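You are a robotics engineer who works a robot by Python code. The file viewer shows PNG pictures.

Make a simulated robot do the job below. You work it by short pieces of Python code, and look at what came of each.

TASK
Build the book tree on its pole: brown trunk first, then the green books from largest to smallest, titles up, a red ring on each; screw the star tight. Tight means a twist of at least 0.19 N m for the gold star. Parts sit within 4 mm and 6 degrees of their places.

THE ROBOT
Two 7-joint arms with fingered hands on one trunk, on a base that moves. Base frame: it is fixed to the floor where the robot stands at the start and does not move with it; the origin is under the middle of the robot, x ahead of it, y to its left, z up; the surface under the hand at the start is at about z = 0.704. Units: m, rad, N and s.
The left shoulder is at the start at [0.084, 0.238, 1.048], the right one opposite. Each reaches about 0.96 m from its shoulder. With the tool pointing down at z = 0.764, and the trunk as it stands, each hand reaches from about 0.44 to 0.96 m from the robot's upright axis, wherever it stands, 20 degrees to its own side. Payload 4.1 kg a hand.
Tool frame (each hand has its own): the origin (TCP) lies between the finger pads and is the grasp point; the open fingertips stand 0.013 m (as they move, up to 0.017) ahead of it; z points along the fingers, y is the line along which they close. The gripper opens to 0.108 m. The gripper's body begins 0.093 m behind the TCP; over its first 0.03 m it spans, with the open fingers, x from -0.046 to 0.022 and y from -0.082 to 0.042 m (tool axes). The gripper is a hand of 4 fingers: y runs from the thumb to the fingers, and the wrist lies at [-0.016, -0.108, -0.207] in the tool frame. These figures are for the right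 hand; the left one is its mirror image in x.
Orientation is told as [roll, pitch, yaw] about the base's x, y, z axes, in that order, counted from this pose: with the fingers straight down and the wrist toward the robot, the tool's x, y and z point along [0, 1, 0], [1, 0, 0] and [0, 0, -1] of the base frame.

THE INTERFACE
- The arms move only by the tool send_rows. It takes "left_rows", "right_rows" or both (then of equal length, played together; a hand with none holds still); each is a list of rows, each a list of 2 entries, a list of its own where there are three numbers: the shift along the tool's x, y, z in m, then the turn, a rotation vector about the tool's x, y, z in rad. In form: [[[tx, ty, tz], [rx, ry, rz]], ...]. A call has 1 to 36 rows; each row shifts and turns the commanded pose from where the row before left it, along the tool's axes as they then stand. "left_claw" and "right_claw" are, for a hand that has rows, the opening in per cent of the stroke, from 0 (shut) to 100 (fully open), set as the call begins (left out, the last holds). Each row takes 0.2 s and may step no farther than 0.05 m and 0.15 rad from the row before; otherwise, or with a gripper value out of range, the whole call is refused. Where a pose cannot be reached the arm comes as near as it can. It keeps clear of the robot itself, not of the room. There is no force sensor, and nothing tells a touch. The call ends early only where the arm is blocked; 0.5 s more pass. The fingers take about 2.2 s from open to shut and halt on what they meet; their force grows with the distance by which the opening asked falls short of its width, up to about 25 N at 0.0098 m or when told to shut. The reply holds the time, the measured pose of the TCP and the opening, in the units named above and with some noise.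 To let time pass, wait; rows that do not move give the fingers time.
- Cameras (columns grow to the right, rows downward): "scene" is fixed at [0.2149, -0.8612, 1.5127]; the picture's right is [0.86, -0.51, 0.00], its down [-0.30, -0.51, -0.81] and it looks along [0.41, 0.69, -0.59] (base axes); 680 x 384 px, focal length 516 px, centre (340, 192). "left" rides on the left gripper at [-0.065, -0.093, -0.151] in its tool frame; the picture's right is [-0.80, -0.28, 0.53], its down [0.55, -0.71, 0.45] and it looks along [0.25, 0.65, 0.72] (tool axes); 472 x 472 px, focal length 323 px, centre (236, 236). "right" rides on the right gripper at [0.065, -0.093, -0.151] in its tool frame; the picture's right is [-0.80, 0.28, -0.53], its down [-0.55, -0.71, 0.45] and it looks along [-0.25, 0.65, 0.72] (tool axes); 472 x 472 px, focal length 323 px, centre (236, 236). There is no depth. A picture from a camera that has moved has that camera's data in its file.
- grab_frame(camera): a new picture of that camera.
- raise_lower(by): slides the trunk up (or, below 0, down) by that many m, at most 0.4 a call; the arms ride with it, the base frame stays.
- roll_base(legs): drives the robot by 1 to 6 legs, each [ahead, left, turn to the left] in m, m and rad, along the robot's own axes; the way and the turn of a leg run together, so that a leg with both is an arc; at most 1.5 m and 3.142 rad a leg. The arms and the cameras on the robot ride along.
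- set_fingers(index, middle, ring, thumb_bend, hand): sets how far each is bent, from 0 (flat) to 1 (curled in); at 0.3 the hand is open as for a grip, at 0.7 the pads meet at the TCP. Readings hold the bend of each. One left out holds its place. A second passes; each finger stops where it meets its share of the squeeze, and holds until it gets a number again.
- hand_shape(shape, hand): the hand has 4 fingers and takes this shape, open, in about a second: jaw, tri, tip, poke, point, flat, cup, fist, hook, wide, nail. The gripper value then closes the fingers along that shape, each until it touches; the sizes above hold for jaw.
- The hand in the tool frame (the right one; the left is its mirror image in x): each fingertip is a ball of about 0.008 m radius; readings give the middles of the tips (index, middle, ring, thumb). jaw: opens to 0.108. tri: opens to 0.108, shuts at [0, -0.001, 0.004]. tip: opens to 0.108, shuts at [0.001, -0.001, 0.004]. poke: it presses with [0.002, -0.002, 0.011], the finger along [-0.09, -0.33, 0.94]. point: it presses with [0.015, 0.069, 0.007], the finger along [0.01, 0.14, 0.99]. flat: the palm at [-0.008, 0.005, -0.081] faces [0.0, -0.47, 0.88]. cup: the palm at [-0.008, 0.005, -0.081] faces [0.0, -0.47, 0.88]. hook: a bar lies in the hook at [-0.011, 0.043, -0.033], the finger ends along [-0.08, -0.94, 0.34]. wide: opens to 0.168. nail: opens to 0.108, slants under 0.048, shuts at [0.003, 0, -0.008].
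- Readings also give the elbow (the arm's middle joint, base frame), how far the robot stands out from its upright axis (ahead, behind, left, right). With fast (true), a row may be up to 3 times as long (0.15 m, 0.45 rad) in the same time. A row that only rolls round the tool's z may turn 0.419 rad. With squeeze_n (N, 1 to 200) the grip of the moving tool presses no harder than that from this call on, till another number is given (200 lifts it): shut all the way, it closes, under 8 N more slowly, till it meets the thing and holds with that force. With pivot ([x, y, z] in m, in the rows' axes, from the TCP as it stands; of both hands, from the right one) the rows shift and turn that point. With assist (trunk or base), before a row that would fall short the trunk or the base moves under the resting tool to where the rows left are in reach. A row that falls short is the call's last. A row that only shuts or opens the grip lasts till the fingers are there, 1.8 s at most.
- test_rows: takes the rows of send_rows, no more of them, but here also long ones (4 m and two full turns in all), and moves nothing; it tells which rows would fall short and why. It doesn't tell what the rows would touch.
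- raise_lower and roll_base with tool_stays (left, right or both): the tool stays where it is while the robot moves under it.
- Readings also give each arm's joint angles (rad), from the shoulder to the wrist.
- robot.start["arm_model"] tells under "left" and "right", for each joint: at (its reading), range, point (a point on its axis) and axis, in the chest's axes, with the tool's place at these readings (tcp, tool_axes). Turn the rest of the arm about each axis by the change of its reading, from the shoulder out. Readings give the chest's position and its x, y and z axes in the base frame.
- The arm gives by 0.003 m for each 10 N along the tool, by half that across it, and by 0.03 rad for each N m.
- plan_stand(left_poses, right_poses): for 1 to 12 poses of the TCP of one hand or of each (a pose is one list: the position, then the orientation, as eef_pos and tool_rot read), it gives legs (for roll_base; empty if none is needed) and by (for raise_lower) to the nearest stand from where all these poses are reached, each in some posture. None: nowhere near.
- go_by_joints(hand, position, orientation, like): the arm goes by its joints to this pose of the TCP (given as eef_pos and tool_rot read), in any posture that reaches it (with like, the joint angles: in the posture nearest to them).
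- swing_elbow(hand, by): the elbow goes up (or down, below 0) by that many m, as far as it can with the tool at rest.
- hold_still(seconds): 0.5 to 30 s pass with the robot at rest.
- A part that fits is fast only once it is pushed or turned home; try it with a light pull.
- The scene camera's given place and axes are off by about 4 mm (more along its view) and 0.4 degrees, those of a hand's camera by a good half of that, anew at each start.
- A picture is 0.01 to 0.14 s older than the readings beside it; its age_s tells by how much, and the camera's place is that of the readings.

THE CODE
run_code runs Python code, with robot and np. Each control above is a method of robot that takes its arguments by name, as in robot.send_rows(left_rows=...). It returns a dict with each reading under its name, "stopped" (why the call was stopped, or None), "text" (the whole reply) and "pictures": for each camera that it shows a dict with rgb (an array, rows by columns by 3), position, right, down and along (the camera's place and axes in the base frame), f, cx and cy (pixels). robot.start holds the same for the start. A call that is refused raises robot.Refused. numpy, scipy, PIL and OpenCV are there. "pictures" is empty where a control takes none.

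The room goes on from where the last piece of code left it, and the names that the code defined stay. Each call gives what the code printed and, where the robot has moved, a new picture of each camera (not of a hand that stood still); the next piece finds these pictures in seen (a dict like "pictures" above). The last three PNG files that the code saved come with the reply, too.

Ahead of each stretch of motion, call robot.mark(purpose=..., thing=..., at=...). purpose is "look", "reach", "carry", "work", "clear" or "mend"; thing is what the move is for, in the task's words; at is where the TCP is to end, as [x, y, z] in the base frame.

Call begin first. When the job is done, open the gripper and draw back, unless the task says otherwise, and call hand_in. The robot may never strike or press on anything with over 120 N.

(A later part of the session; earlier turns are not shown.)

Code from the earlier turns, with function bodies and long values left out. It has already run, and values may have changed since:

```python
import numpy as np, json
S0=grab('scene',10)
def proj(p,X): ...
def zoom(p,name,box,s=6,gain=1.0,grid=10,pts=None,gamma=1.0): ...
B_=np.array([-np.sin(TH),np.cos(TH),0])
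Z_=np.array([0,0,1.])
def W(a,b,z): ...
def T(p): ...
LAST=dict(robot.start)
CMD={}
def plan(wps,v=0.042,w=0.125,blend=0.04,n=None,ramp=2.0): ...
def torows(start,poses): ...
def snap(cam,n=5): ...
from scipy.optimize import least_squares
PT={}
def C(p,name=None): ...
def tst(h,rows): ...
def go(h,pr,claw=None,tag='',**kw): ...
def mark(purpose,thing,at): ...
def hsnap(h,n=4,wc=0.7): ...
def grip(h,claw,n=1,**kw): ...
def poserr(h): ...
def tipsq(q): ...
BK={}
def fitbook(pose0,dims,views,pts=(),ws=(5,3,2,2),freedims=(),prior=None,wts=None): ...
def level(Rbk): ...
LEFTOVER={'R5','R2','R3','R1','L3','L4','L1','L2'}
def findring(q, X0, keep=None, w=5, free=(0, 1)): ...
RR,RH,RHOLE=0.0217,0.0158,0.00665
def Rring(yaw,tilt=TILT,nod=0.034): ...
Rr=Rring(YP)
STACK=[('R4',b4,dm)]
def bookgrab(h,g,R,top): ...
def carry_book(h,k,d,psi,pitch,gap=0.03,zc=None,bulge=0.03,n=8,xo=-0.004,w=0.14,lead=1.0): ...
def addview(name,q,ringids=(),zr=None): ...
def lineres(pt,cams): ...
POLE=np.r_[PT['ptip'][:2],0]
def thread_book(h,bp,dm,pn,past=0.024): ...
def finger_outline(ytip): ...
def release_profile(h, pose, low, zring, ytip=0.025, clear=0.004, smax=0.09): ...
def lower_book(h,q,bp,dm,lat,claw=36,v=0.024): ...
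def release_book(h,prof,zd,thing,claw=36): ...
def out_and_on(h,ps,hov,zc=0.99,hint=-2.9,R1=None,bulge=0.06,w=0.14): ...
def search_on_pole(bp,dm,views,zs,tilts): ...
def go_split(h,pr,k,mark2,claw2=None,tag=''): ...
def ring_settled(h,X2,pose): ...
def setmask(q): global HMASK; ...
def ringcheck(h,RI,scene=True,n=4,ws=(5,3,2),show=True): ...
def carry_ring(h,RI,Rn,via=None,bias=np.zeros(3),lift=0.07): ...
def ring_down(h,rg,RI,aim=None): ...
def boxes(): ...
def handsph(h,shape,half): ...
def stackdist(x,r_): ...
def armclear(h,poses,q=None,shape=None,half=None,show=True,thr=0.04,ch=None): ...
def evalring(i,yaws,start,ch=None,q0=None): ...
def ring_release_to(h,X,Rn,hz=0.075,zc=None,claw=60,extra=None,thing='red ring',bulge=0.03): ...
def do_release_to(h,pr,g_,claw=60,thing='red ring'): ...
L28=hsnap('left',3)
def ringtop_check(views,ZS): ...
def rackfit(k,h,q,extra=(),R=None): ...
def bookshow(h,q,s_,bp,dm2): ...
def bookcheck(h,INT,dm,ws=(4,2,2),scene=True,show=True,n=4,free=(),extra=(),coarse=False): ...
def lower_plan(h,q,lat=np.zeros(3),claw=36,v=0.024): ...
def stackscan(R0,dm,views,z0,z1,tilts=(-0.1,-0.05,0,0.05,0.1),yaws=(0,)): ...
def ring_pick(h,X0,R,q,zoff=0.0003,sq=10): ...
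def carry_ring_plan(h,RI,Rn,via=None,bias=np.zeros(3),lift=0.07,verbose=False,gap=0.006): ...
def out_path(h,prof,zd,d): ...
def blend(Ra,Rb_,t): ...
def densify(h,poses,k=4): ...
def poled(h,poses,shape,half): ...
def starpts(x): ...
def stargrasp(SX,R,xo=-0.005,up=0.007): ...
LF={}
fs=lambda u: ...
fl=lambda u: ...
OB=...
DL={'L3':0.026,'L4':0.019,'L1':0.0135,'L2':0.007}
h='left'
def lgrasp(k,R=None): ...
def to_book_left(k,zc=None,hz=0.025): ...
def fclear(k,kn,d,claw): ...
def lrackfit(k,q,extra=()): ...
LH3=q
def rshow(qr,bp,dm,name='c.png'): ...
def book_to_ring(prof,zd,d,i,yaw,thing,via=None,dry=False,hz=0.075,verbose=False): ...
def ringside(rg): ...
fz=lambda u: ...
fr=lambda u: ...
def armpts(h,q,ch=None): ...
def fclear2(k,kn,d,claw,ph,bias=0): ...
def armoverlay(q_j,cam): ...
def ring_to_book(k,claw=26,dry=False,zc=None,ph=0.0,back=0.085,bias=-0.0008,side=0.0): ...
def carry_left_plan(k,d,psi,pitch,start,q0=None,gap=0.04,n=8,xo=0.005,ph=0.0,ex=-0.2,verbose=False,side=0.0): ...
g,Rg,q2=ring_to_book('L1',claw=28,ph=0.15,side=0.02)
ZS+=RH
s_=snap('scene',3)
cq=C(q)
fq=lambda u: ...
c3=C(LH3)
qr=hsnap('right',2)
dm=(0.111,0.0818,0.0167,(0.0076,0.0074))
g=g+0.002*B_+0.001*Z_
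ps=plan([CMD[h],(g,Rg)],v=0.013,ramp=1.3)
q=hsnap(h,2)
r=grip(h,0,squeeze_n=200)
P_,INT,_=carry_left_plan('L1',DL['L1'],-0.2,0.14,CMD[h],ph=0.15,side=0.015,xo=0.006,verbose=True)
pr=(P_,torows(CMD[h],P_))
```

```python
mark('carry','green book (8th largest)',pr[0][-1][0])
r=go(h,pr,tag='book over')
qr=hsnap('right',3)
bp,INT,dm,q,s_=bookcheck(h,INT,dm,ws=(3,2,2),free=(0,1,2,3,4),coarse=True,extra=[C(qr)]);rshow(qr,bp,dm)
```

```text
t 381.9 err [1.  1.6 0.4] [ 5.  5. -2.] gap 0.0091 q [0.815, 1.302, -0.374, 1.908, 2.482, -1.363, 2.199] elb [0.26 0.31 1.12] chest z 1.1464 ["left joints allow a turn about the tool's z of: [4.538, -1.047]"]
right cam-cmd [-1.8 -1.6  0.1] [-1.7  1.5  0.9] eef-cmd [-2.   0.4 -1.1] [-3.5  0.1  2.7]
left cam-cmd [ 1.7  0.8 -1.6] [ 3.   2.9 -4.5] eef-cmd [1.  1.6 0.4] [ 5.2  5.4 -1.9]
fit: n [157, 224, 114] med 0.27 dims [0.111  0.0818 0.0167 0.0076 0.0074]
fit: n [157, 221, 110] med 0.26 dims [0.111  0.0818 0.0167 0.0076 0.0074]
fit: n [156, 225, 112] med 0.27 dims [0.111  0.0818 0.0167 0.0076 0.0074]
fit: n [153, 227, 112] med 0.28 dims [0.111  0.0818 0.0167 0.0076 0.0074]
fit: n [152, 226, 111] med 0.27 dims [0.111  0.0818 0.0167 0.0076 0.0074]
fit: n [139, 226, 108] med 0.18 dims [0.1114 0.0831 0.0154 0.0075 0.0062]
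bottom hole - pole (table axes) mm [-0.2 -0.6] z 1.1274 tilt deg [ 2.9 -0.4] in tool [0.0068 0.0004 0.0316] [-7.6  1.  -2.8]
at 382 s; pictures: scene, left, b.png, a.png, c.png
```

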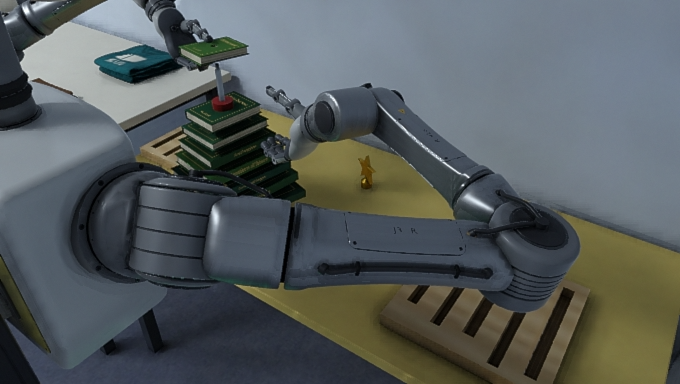

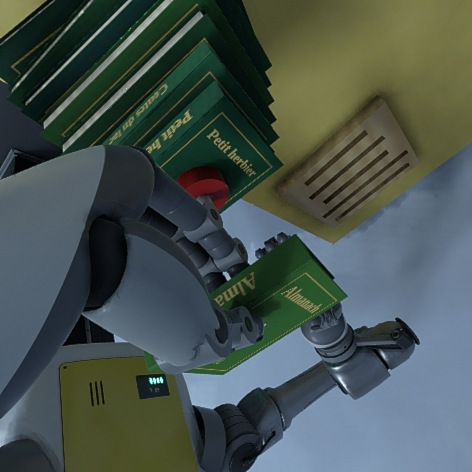

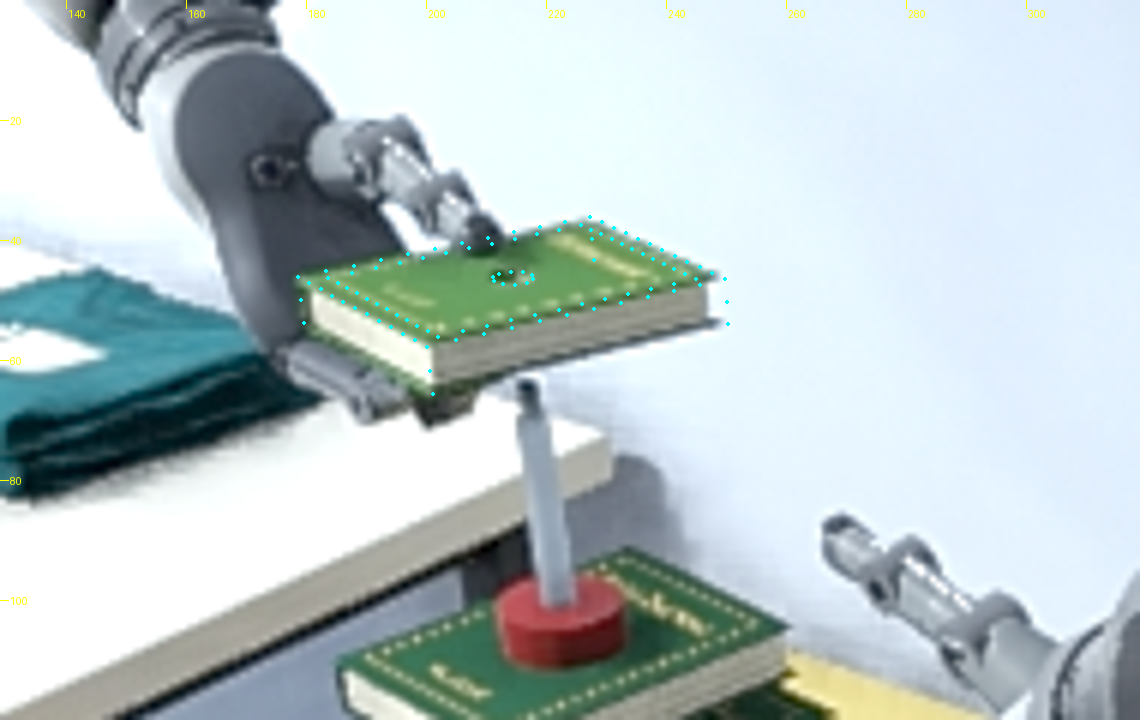

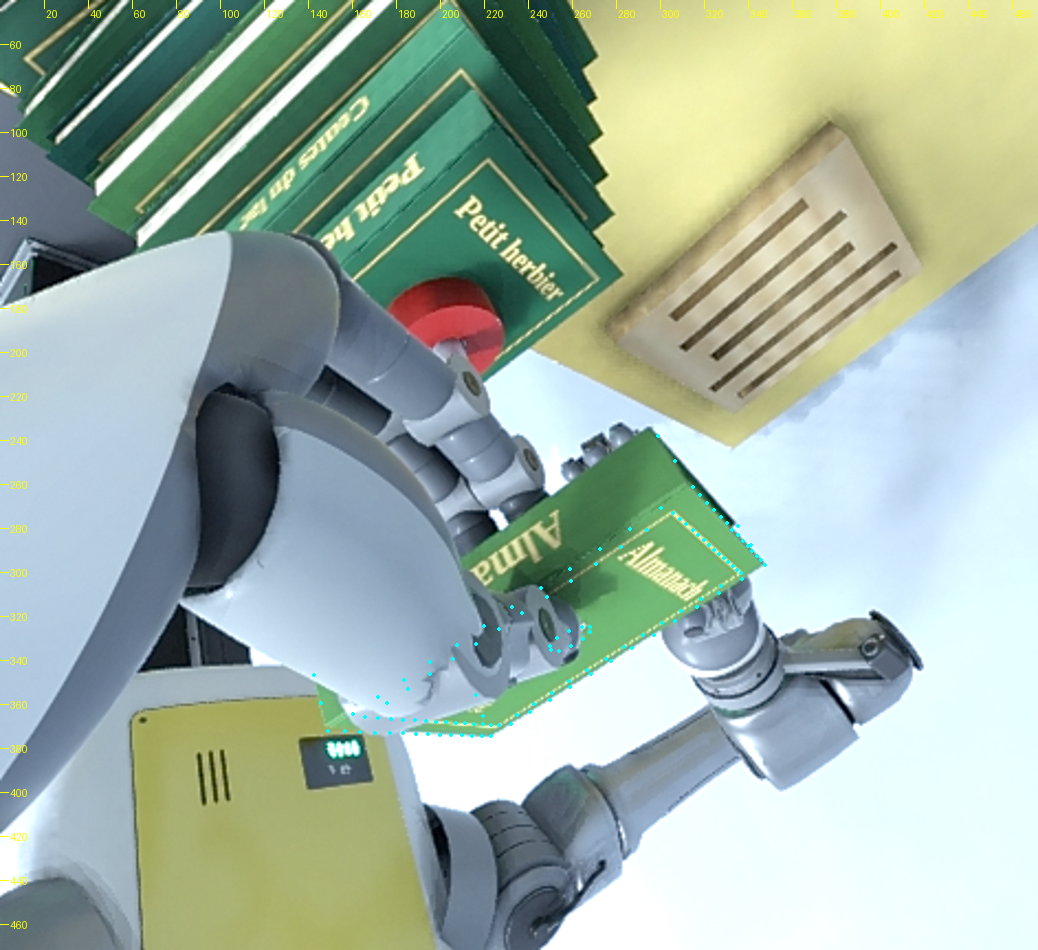

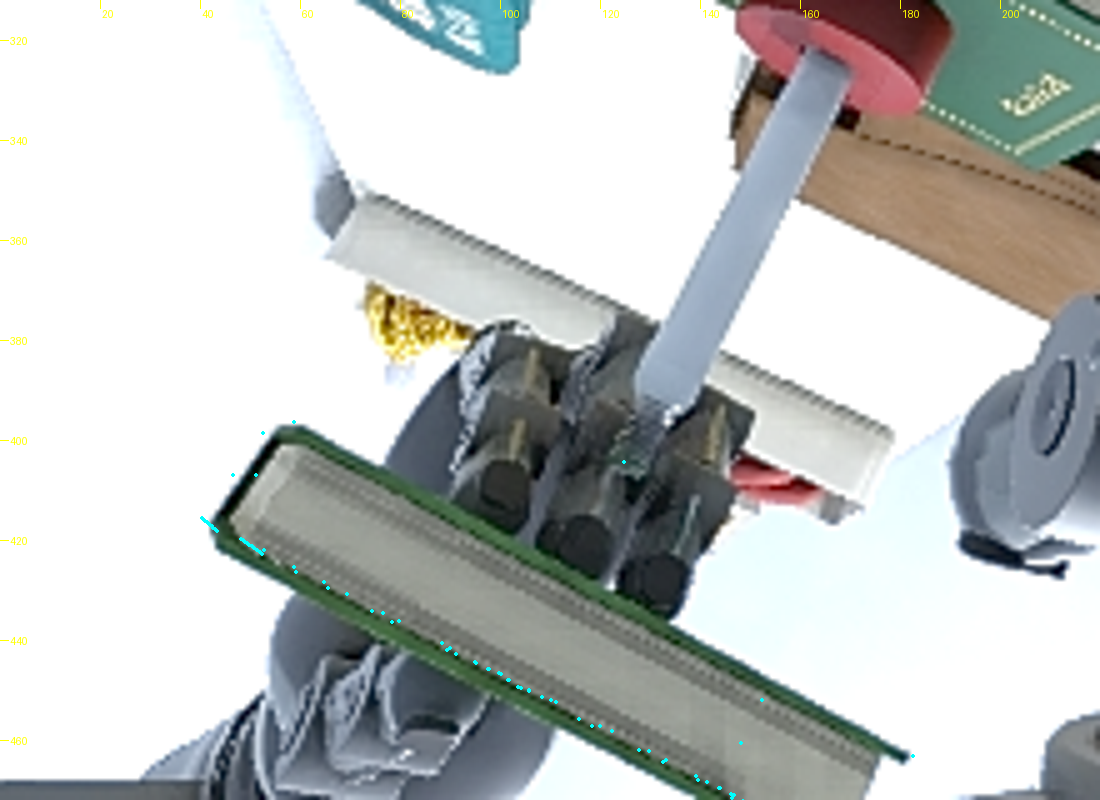

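```python
cq=C(q);cr=C(qr);cs=C(s_);u=proj(cr,bp[0]);x0,y0=int(max(0,u[0]-110)),int(min(472-160,u[1]-80));fr=lambda u:np.array(u)/5+[x0,y0]
u=proj(cs,bp[0]);xs,ys=int(max(0,u[0]-85)),int(max(0,u[1]-50));fs=lambda u:np.array(u)/6+[xs,ys]
pts=[(cq,(-1,1,-1),fz((651,427)),1),(cq,(-1,-1,1),fz((766,566)),1),(cq,(1,-1,1),fz((494,736)),1),(cq,(1,-1,-1),fz((322,730)),1),(cq,(1,1,-1),fz((315,684)),1),(cr,(-1,1,1),fr((276,428)),1),(cr,(-1,-1,1),fr((212,543)),1),(cr,(1,1,1),fr((912,760)),1),
(cs,(1,-1,-1),fs((299,278)),1),(cs,(-1,-1,-1),fs((590,219)),1),(cs,(-1,-1,1),fs((722,274)),1),(cs,(1,-1,1),fs((432,342)),1),(cs,(0,-1,0),fs((510,277)),2),(cs,(-1,1,1),fs((722,323)),1)]
dm0=(0.110,0.0815,0.0167,(0.0075,0.0074))
bp2,dm2,_=fitbook(bp,dm0,[cq],pts=pts,ws=(0,),freedims=(0,1,2));bookshow(h,q,s_,bp2,dm2)
bp3,dm3,_=fitbook(bp2,dm2,[cq,cs],pts=[(a,b,c,3*d) for a,b,c,d in pts],ws=(1.5,1.5),freedims=(3,4))
INT=bookshow(h,q,s_,bp3,dm3);rshow(qr,bp3,dm3)
```

```text
fit: n [0] med 0.65 dims [0.1118 0.0835 0.015  0.0075 0.0074]
bottom hole - pole (table axes) mm [-0.2  0.2] z 1.1279 tilt deg [3.3 0.7] in tool [ 0.0069 -0.      0.0307] [-6.4 -0.2 -3. ]
fit: n [199, 135] med 0.17 dims [0.1118 0.0835 0.015  0.0076 0.0064]
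bottom hole - pole (table axes) mm [0.1 1. ] z 1.1277 tilt deg [3.1 0.6] in tool [0.0069 0.0001 0.0299] [-6.5  0.8 -2.8]
at 382 s; pictures: b.png, a.png, c.png
```

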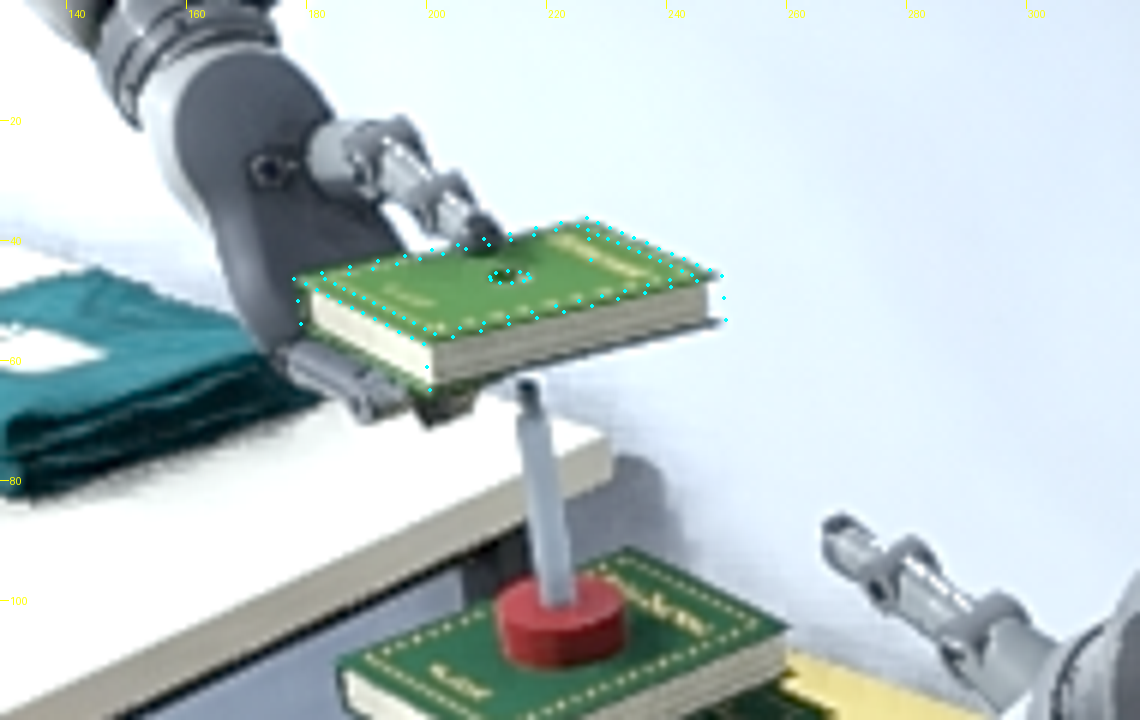

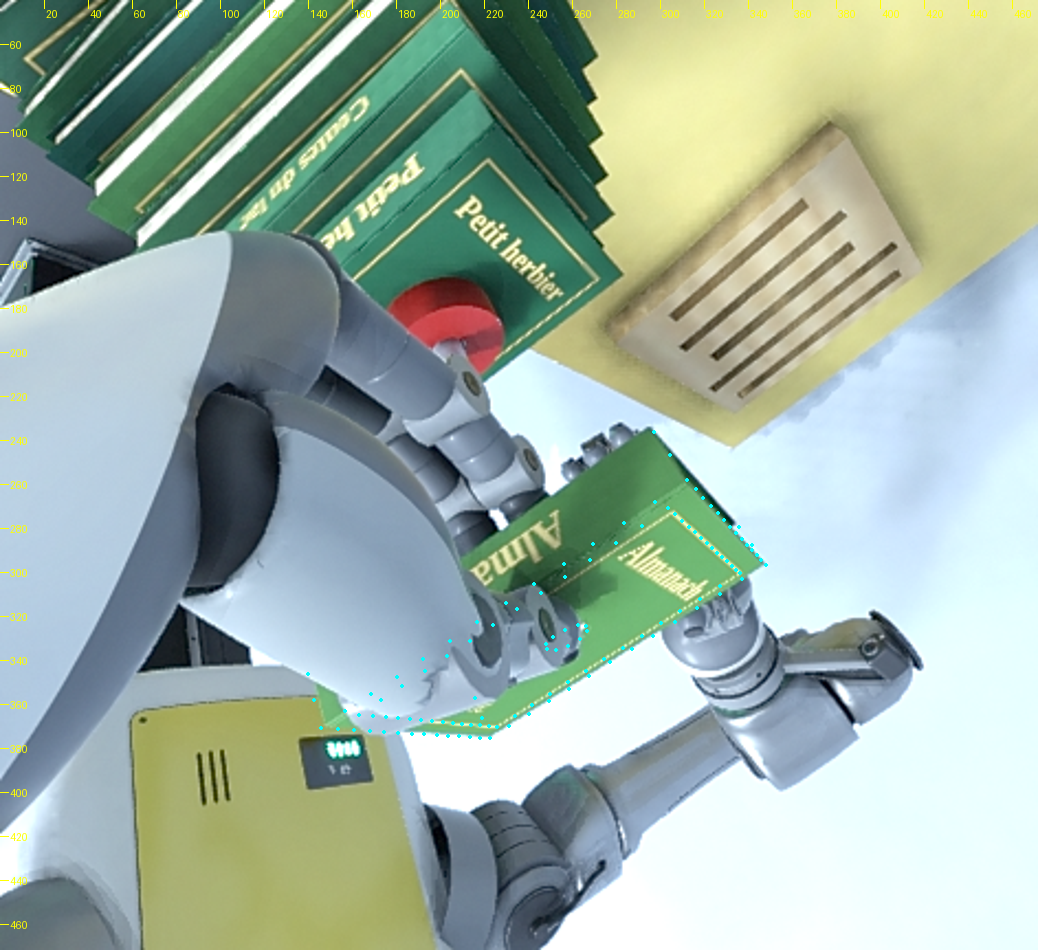

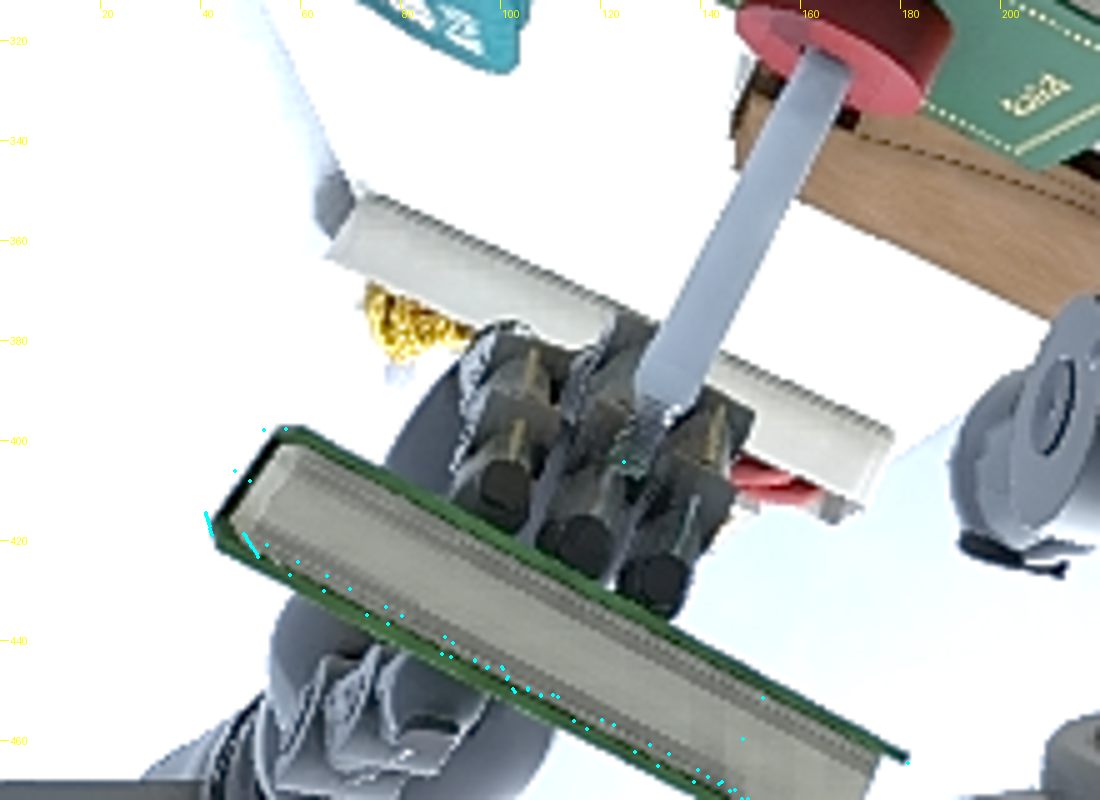

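```python
bp=bp2;dm=(0.111,0.0825,0.016,(0.0075,0.0068));hp=q['pose'];INT=(hp[1].T@(bp[0]-hp[0]),hp[1].T@bp[1])
def relopts(bp,dm,hp):
    want=(np.r_[POLE[:2],1.09],level(bp[1]));dR=want[1]@bp[1].T;hw=(want[0]+dR@(hp[0]-bp[0]),dR@hp[1]);off=hw[0][2]-(1.09-dm[2]/2)
    for cl in(24,32,45,60,75,85):
        prof_,zd_=release_profile(h,hw,STACK[-1][1:],ZS,ytip=0.0078+cl/100*0.0535);print(cl,'book bottom at opening %.3f'%(prof_[0,1]-off),prof_[:18:2,2].round(3))
relopts(bp,dm,hp)
```

```text
24 book bottom at opening 1.071 [0.039 0.036 0.034 0.031 0.028 0.026 0.023 0.018 0.009]
32 book bottom at opening 1.074 [0.037 0.035 0.032 0.03  0.027 0.025 0.022 0.016 0.009]
45 book bottom at opening 1.078 [0.034 0.032 0.03  0.028 0.026 0.024 0.02  0.016 0.008]
60 book bottom at opening 1.082 [0.031 0.029 0.027 0.026 0.024 0.023 0.019 0.014 0.008]
75 book bottom at opening 1.087 [0.027 0.026 0.025 0.024 0.023 0.021 0.017 0.013 0.008]
85 book bottom at opening 1.092 [0.026 0.024 0.023 0.022 0.021 0.02  0.016 0.012 0.009]
at 382 s; pictures: none, as the robot has not moved
```

```python
r=thread_book(h,bp,dm,POLE,past=0.024)
qr=hsnap('right',3)
bp,INT,dm,q,s_=bookcheck(h,INT,dm,n=3,extra=[C(qr)]);rshow(qr,bp,dm)
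CL=62;prof,zd=release_profile(h,q['pose'],STACK[-1][1:],ZS,ytip=0.0078+CL/100*0.0535);print(prof[0,1]-q['pose'][0][2])
evalring(5,(0.5,0.6,0.7,0.8,0.9,1.0),(W(0.6,0.1,1.05),Rring(0.5)),q0=[0.9,1.1,-0.7,1.5,1.2,-1.2,1.4])
```

```text
t 384.0 err [-0.  -1.   1.4] [-7.  0. -4.] gap 0.0091 q [0.731, 1.292, -0.382, 1.946, 2.414, -1.306, 2.107] elb [0.25 0.32 1.1 ] chest z 1.1464 ["left joints allow a turn about the tool's z of: [4.189, -1.222]"]
right cam-cmd [-1.6 -1.9  0.1] [-1.4  1.7  0.7] eef-cmd [-1.8  0.  -1.2] [-1.6  0.5  2.7]
left cam-cmd [-0.2  1.2 -1.9] [-3.3  1.6 -5.2] eef-cmd [-0.  -1.   1.4] [-6.8  0.3 -4.2]
fit: n [137, 229, 162] med 0.37 dims [0.111  0.0825 0.016  0.0075 0.0068]
bottom hole - pole (table axes) mm [-0.5  1.1] z 1.0842 tilt deg [-0.1  0.4] in tool [ 0.0063 -0.0006  0.0292] [-6.6  0.6 -2.9]
0.0007142457150643988
ring 5 yaw 0.5 [ 0.8   0.81 -0.7   0.76  1.36 -0.57  0.53] m 0.26 err 0.000 near: {'lrack': (0.01, 'thumb', 0)}
ring 5 yaw 0.6 [ 0.75  0.84 -0.75  0.87  1.14 -0.53  0.87] m 0.26 err 0.000 near: {'lrack': (0.011, 'thumb', 0)}
ring 5 yaw 0.7 [ 0.72  0.84 -0.76  0.93  0.91 -0.53  1.16] m 0.26 err 0.000 near: {'lrack': (0.012, 'thumb', 0)}
ring 5 yaw 0.8 [ 0.69  0.83 -0.75  0.97  0.72 -0.57  1.39] m 0.26 err 0.000 near: {'L2': (0.04, 'fore', 0), 'lrack': (0.014, 'thumb', 0)}
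ring 5 yaw 0.9 [ 0.68  0.81 -0.74  1.    0.57 -0.63  1.59] m 0.26 err 0.000 near: {'L2': (0.033, 'fore', 0), 'lrack': (0.016, 'thumb', 0)}
ring 5 yaw 1.0 [ 0.67  0.8  -0.75  1.01  0.46 -0.69  1.76] m 0.26 err 0.000 near: {'L2': (0.028, 'fore', 0), 'lrack': (0.014, 'curl', 0)}
at 384 s; pictures: scene, left, b.png, a.png, c.png
```

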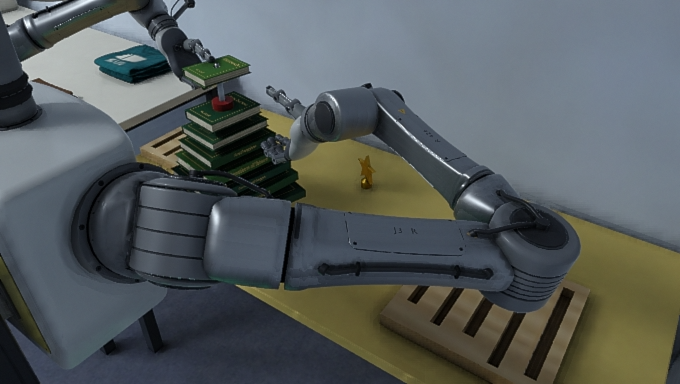

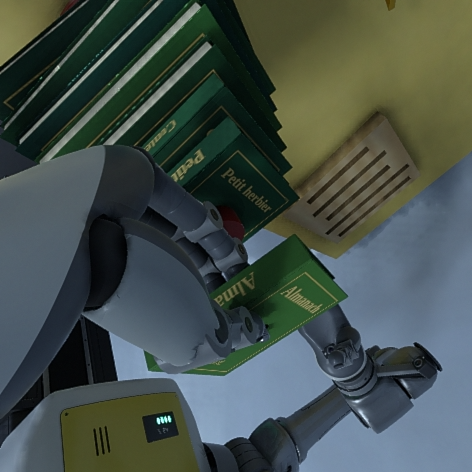

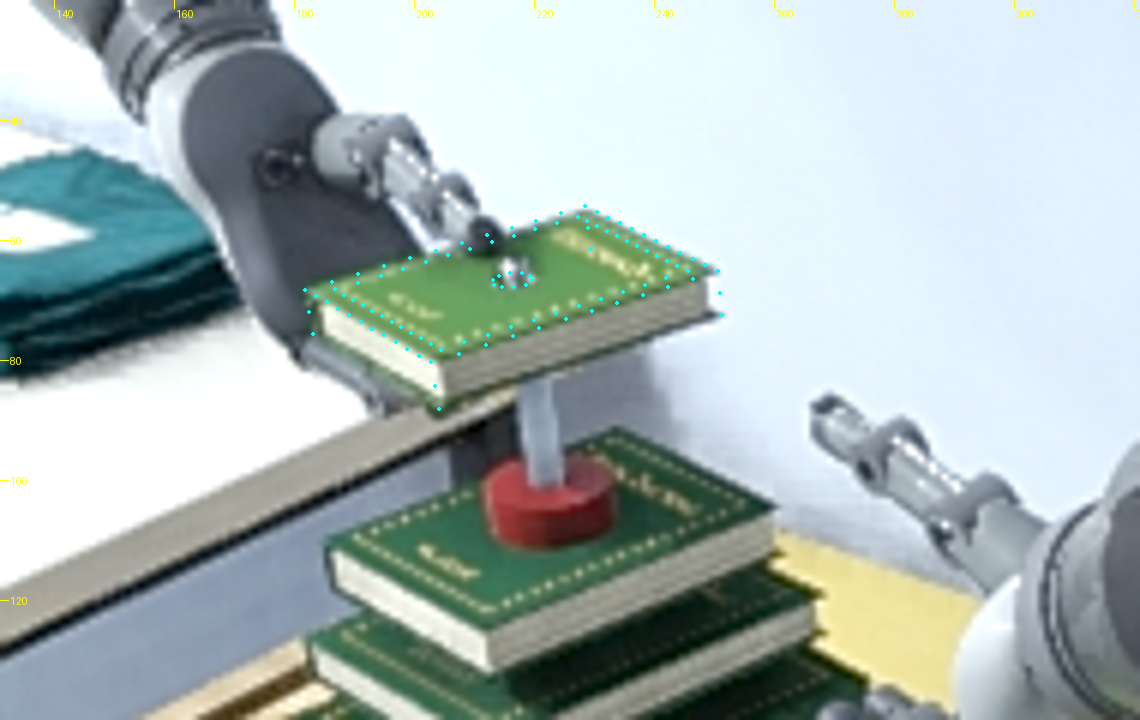

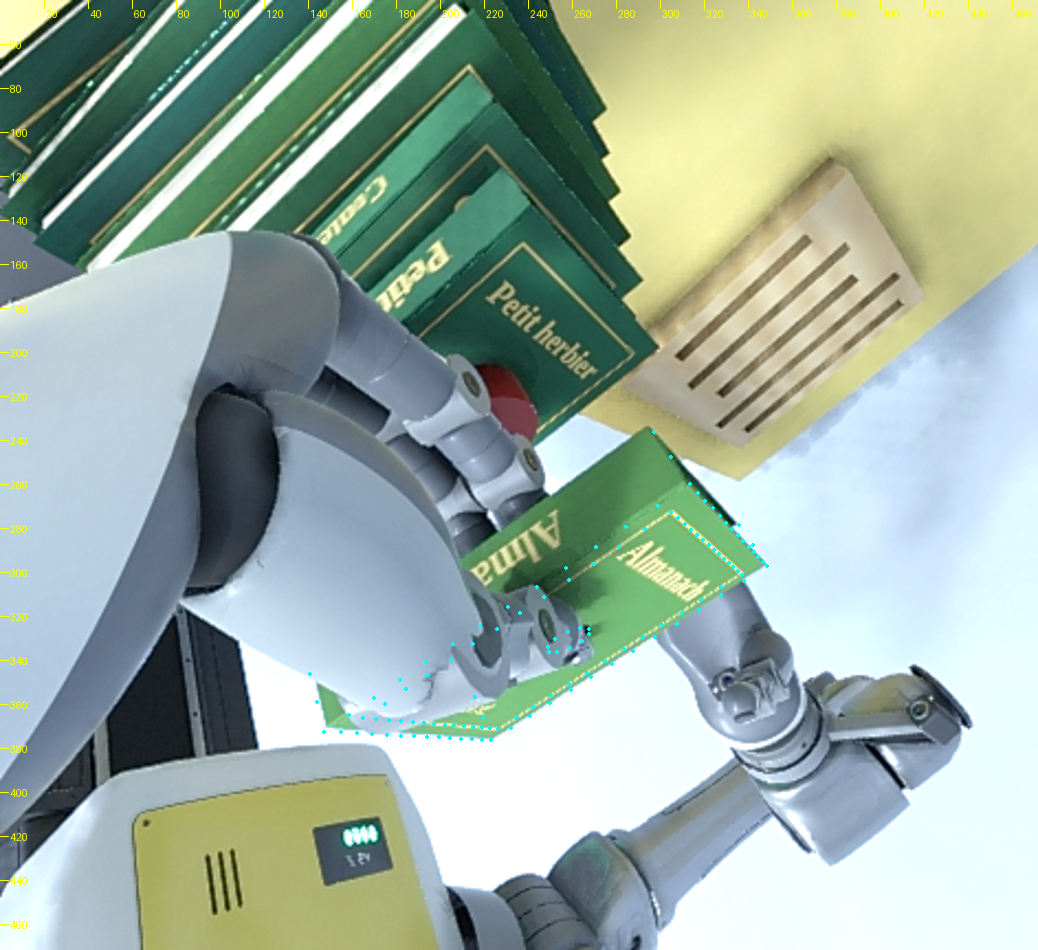

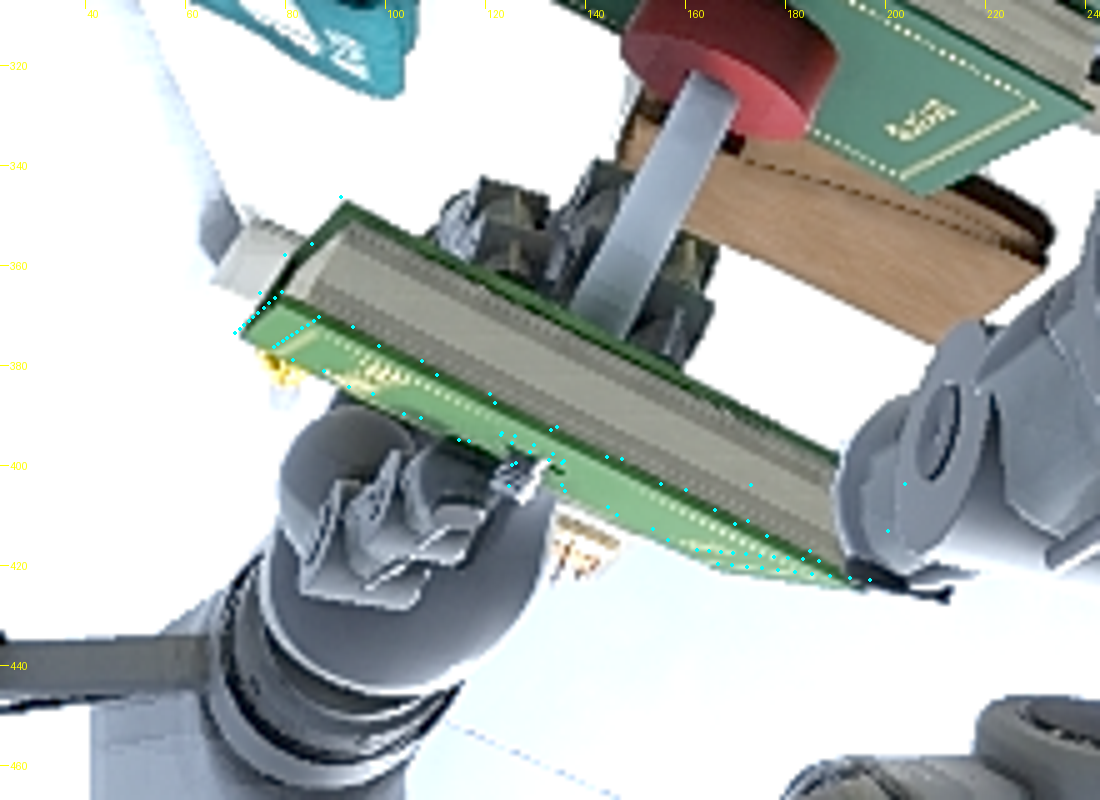

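```python
mark('clear','green book (8th largest)',CMD[h][0]-0.09*zd);r=grip(h,CL)
dmL1=dm
q=hsnap(h,2);s_=snap('scene',2);qr=hsnap('right',2)
b_=stackscan(level(bp[1]),dm,[C(q),C(s_),C(qr)],ZS,ZS+0.055)
rshow(qr,b_,dm)
book_to_ring(prof,zd,0.012,5,0.72,'x',dry=True,verbose=True)
```

```text
t 386.3 err [0.6 0.2 1.5] [-4.  3. -5.] gap 0.0685 q [0.731, 1.29, -0.384, 1.944, 2.412, -1.307, 2.105] elb [0.25 0.32 1.1 ] chest z 1.1464 ["left joints allow a turn about the tool's z of: [4.189, -1.222]"]
left cam-cmd [-0.3  1.4 -1.8] [-3.7  2.5 -4.7] eef-cmd [0.6 0.2 1.5] [-3.9  3.1 -5.2]
right cam-cmd [-1.8 -1.6  0.1] [-1.8  1.6  0.7] eef-cmd [-2.   0.4 -1.2] [-3.5  0.1  2.7]
[(499, np.float64(1.056), -0.1), (484, np.float64(1.053), -0.1), (465, np.float64(1.053), -0.05)]
fit: n [127, 169, 271] med 0.33 dims [0.111  0.0825 0.016  0.0075 0.0068]
centre - pole mm [-0. -2.] bottom 1.0546 top 1.0706 tilt [-4.4 -3.5]
out path [(6, -2), (18, -6), (25, -10)]
near: {'pole': (0.01, 'ftip', 0), 'stack': (-0.002, 'finger', 0)}
0 tcp [0.55 0.02 1.08] [ 0.7   1.3  -0.32  1.73  2.41 -1.51  1.96] e0.000 elb [0.24 0.32 1.1 ] wr [0.57 0.23 1.17] pole 0.32
2 tcp [0.58 0.05 1.05] [ 0.75  1.28 -0.36  1.67  2.21 -1.54  1.85] e0.000 elb [0.26 0.31 1.1 ] wr [0.59 0.25 1.18] pole 0.32
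4 tcp [0.62 0.08 1.02] [ 0.8   1.26 -0.43  1.62  1.97 -1.51  1.71] e0.000 elb [0.27 0.31 1.11] wr [0.6  0.25 1.18] pole 0.32
6 tcp [0.66 0.12 0.99] [ 0.81  1.25 -0.5   1.6   1.73 -1.42  1.58] e0.000 elb [0.28 0.3  1.1 ] wr [0.61 0.26 1.17] pole 0.31
8 tcp [0.7  0.15 0.95] [ 0.8   1.21 -0.57  1.55  1.49 -1.27  1.47] e0.000 elb [0.28 0.3  1.09] wr [0.62 0.26 1.14] pole 0.30
10 tcp [0.75 0.19 0.91] [ 0.79  1.15 -0.63  1.45  1.28 -1.1   1.38] e0.000 elb [0.29 0.29 1.07] wr [0.63 0.26 1.1 ] pole 0.31
12 tcp [0.79 0.23 0.86] [ 0.77  1.06 -0.69  1.29  1.07 -0.9   1.3 ] e0.000 elb [0.31 0.27 1.04] wr [0.65 0.27 1.04] pole 0.32
14 tcp [0.81 0.25 0.8 ] [ 0.74  0.97 -0.73  1.15  0.9  -0.7   1.28] e0.000 elb [0.31 0.25 1.01] wr [0.65 0.27 0.98] pole 0.32
15 tcp [0.81 0.25 0.79] [ 0.72  0.95 -0.73  1.14  0.87 -0.68  1.29] e0.000 elb [0.31 0.25 1.  ] wr [0.65 0.27 0.96] pole 0.31
near: {}
near: {}
near: {'lrack': (0.013, 'thumb', 0)}
7 16 [ 0.72  0.95 -0.73  1.14  0.87 -0.68  1.29] [ 0.71  0.84 -0.76  0.94  0.87 -0.54  1.22] m 0.46 0.91 every row is in reach
at 386 s; pictures: scene, left, c.png
```

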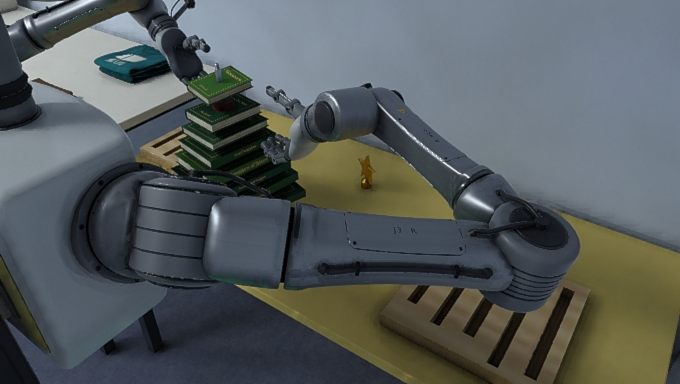

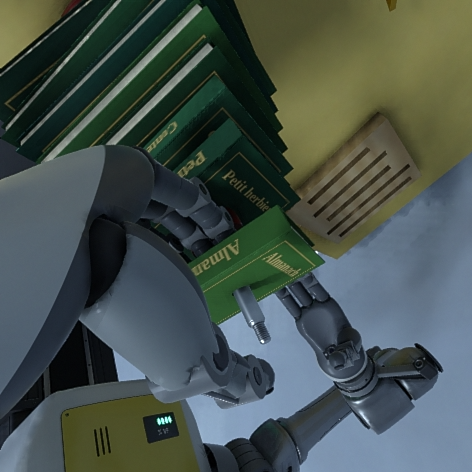

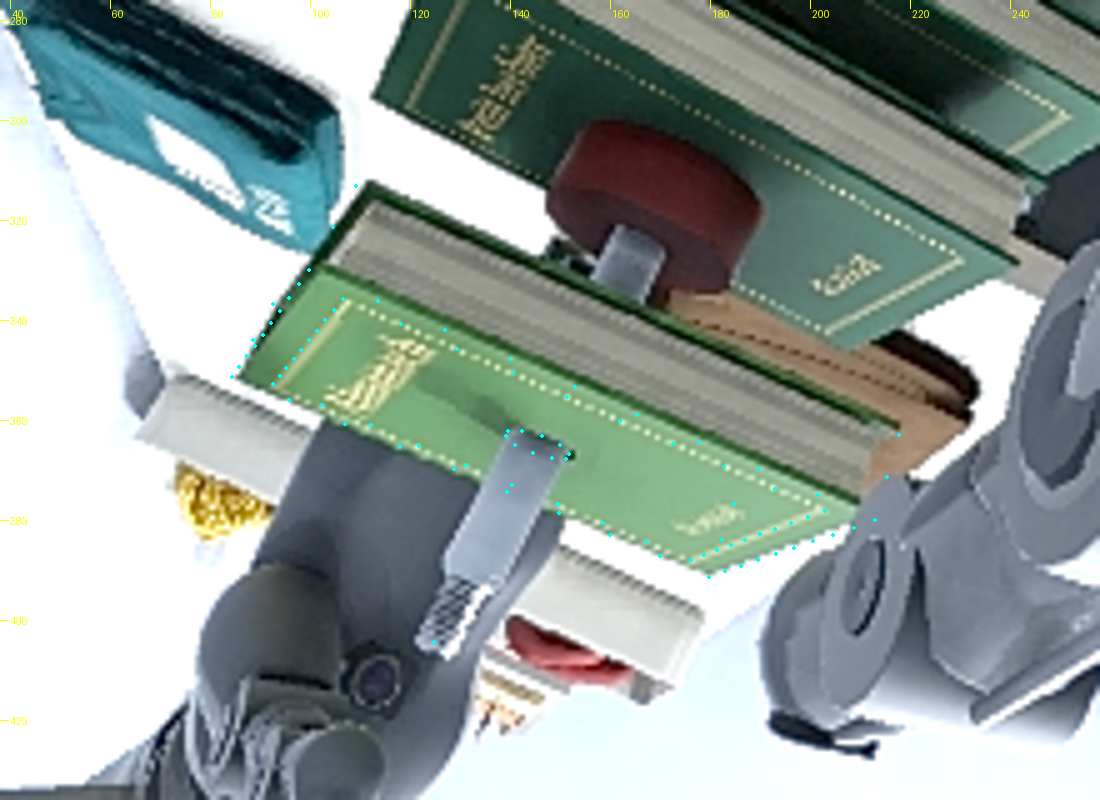

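```python
Rn=book_to_ring(prof,zd,0.012,5,0.72,'x')
ql=hsnap(h,3);s_=snap('scene',3);qr=hsnap('right',3)
bb=stackscan(level(b_[1]),dmL1,[C(s_),C(qr)],ZS-0.003,ZS+0.012,tilts=(-0.05,0,0.05),yaws=(-0.06,0,0.06))
rshow(qr,bb,dmL1);X=findring(ql,PT['r5'])
STACK.append(('L1',bb,dmL1))
```

```text
out path [(6, -2), (18, -6), (25, -10)]
near: {'pole': (0.01, 'ftip', 0), 'stack': (-0.002, 'finger', 0)}
near: {}
near: {}
near: {'lrack': (0.013, 'thumb', 0)}
7 16 [ 0.72  0.95 -0.73  1.14  0.87 -0.68  1.29] [ 0.71  0.84 -0.76  0.94  0.87 -0.54  1.22] m 0.46 0.91 every row is in reach
t 388.1 err [ 0.3 -0.8 -1.1] [-5.  3. -3.] gap 0.068 q [0.695, 1.325, -0.344, 1.751, 2.466, -1.478, 1.962] elb [0.24 0.32 1.11] chest z 1.1464 ["left joints allow a turn about the tool's z of: [3.84, -0.873]"]
cmd drift [ 0.3  0.1 -0. ]
t 393.3 err [ 0.7 -1.6  2.4] [ -4.   1. -10.] gap 0.0682 q [0.716, 0.956, -0.726, 1.154, 0.867, -0.675, 1.29] elb [0.31 0.25 1.  ] chest z 1.1503 ["left joints allow a turn about the tool's z of: [0.349, -1.047]"]
left cam-cmd [2.9 0.1 1.7] [-2.5  0.4 -8.3] eef-cmd [ 0.7 -1.6  2.4] [ -4.1   0.8 -10.1]
right cam-cmd [-1.7 -1.5  0.1] [-1.9  1.5  0.6] eef-cmd [-2.   0.4 -1.2] [-2.6  0.3 -0.3]
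[(482, np.float64(1.029), 0.05), (467, np.float64(1.029), 0), (464, np.float64(1.029), 0.05)]
fit: n [227, 250] med 0.25 dims [0.111  0.0825 0.016  0.0075 0.0068]
centre - pole mm [-0.2 -1.2] bottom 1.0290 top 1.0450 tilt [-0.2  0.9]
ring at [0.6375 0.5581] moved mm [0.5 1. ] n 47 med 0.09
at 393 s; pictures: scene, left, c.png
```

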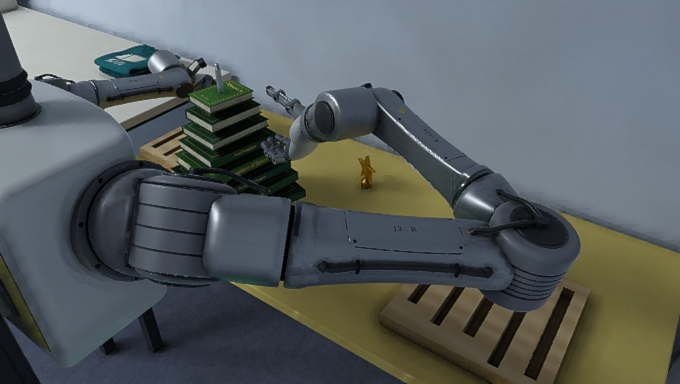

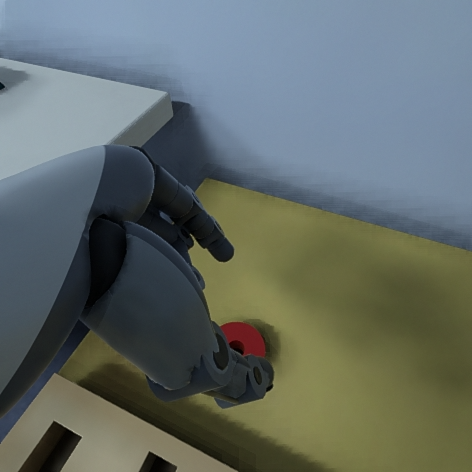

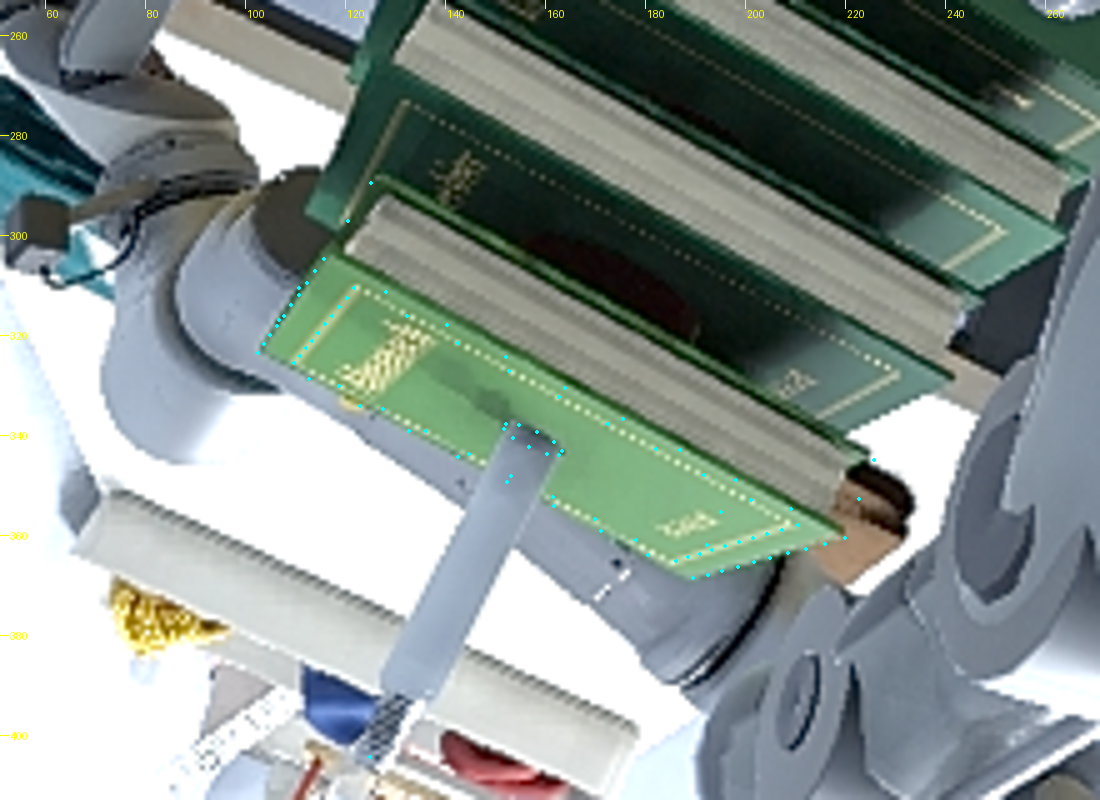

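```python
ZS=1.0438;LRK2=ql
RI=ring_pick(h,PT['r5'],Rn,ql,zoff=0.0005)
if RI is not None:
    pr=carry_ring_plan(h,RI,Rr,verbose=True,lift=0.12)
```

```text
ring at [0.6375 0.5581] moved mm [0.5 1. ] n 47 med 0.09
t 394.9 err [1.6 0.1 1.3] [  0.  -1. -11.] gap 0.0682 q [0.703, 0.834, -0.747, 0.941, 0.883, -0.527, 1.185] elb [0.32 0.22 0.97] chest z 1.1503 ["left joints allow a turn about the tool's z of: [0.175, -0.873]"]
left cam-cmd [0.6 0.3 0.5] [ -1.4  -1.6 -10.5] eef-cmd [1.6 0.1 1.3] [  0.5  -1.3 -11.1]
tips z [0.7134 0.7146]
ring at [0.6377 0.558 ] moved mm [0.4 0.4] n 99 med 0.21
t 396.8 err [1.4 0.6 1.2] [  0.  -1. -10.] gap 0.039 q [0.703, 0.834, -0.747, 0.941, 0.88, -0.527, 1.187] elb [0.32 0.22 0.97] chest z 1.1503 ["left joints allow a turn about the tool's z of: [0.175, -0.873]"]
[0.0001, 0.0242, 0.0035] [0.0029, -0.0312, 0.0028]
left cam-cmd [0.4 0.8 0.5] [-0.2 -1.3 -9.1] eef-cmd [1.4 0.6 1.2] [  0.5  -1.3 -10.1]
ring at [0.6367 0.5558] moved mm [-0.9 -2.2] n 75 med 0.21
in tool [-0.001  -0.0027  0.0005]
0 tcp [0.81 0.25 0.72] [ 0.7   0.83 -0.74  0.94  0.87 -0.54  1.2 ] e0.000 elb [0.32 0.22 0.97] wr [0.65 0.27 0.89] pole 0.30
2 tcp [0.81 0.25 0.74] [ 0.7   0.87 -0.73  1.01  0.86 -0.58  1.23] e0.000 elb [0.32 0.22 0.98] wr [0.65 0.27 0.91] pole 0.31
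4 tcp [0.81 0.25 0.78] [ 0.71  0.92 -0.71  1.11  0.86 -0.66  1.27] e0.000 elb [0.31 0.24 0.99] wr [0.65 0.27 0.95] pole 0.31
6 tcp [0.8  0.23 0.85] [ 0.73  1.05 -0.68  1.3   0.96 -0.77  1.23] e0.000 elb [0.3  0.27 1.03] wr [0.64 0.27 1.02] pole 0.32
8 tcp [0.76 0.19 0.91] [ 0.72  1.17 -0.66  1.5   1.2  -0.81  1.01] e0.000 elb [0.28 0.3  1.06] wr [0.62 0.26 1.08] pole 0.31
10 tcp [0.72 0.15 0.96] [ 0.76  1.26 -0.61  1.62  1.45 -0.89  0.78] e0.000 elb [0.27 0.31 1.09] wr [0.6  0.25 1.13] pole 0.29
12 tcp [0.69 0.1  1.01] [ 0.81  1.29 -0.55  1.69  1.67 -1.02  0.58] e0.000 elb [0.27 0.31 1.12] wr [0.6  0.24 1.18] pole 0.29
14 tcp [0.65 0.06 1.06] [ 0.9   1.29 -0.5   1.73  1.85 -1.18  0.43] e0.000 elb [0.28 0.31 1.14] wr [0.59 0.21 1.23] pole 0.29
16 tcp [0.61 0.02 1.11] [ 1.01  1.25 -0.46  1.74  2.   -1.35  0.33] e0.000 elb [0.3  0.29 1.15] wr [0.6  0.18 1.28] pole 0.30
18 tcp [ 0.56 -0.04  1.14] [ 1.05  1.27 -0.45  1.92  2.03 -1.32  0.48] e0.000 elb [0.3  0.29 1.16] wr [0.56 0.12 1.31] pole 0.28
20 tcp [ 0.52 -0.09  1.14] [ 1.05  1.29 -0.46  2.12  1.98 -1.23  0.66] e0.000 elb [0.3  0.3  1.17] wr [0.52 0.07 1.31] pole 0.25
21 tcp [ 0.52 -0.09  1.13] [ 1.03  1.29 -0.46  2.14  1.96 -1.21  0.67] e0.000 elb [0.29 0.3  1.16] wr [0.51 0.07 1.3 ] pole 0.24
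n 22 q [ 1.03  1.29 -0.46  2.14  1.96 -1.21  0.67] margin 0.37 arm-pole 0.24 hand-pole (np.float64(0.028), 21, 6)
near: {'lrack': (0.021, 'thumb', 0), 'pole': (0.016, 'ttip', 21)}
every row is in reach
at 397 s; pictures: scene, left, a.png
```

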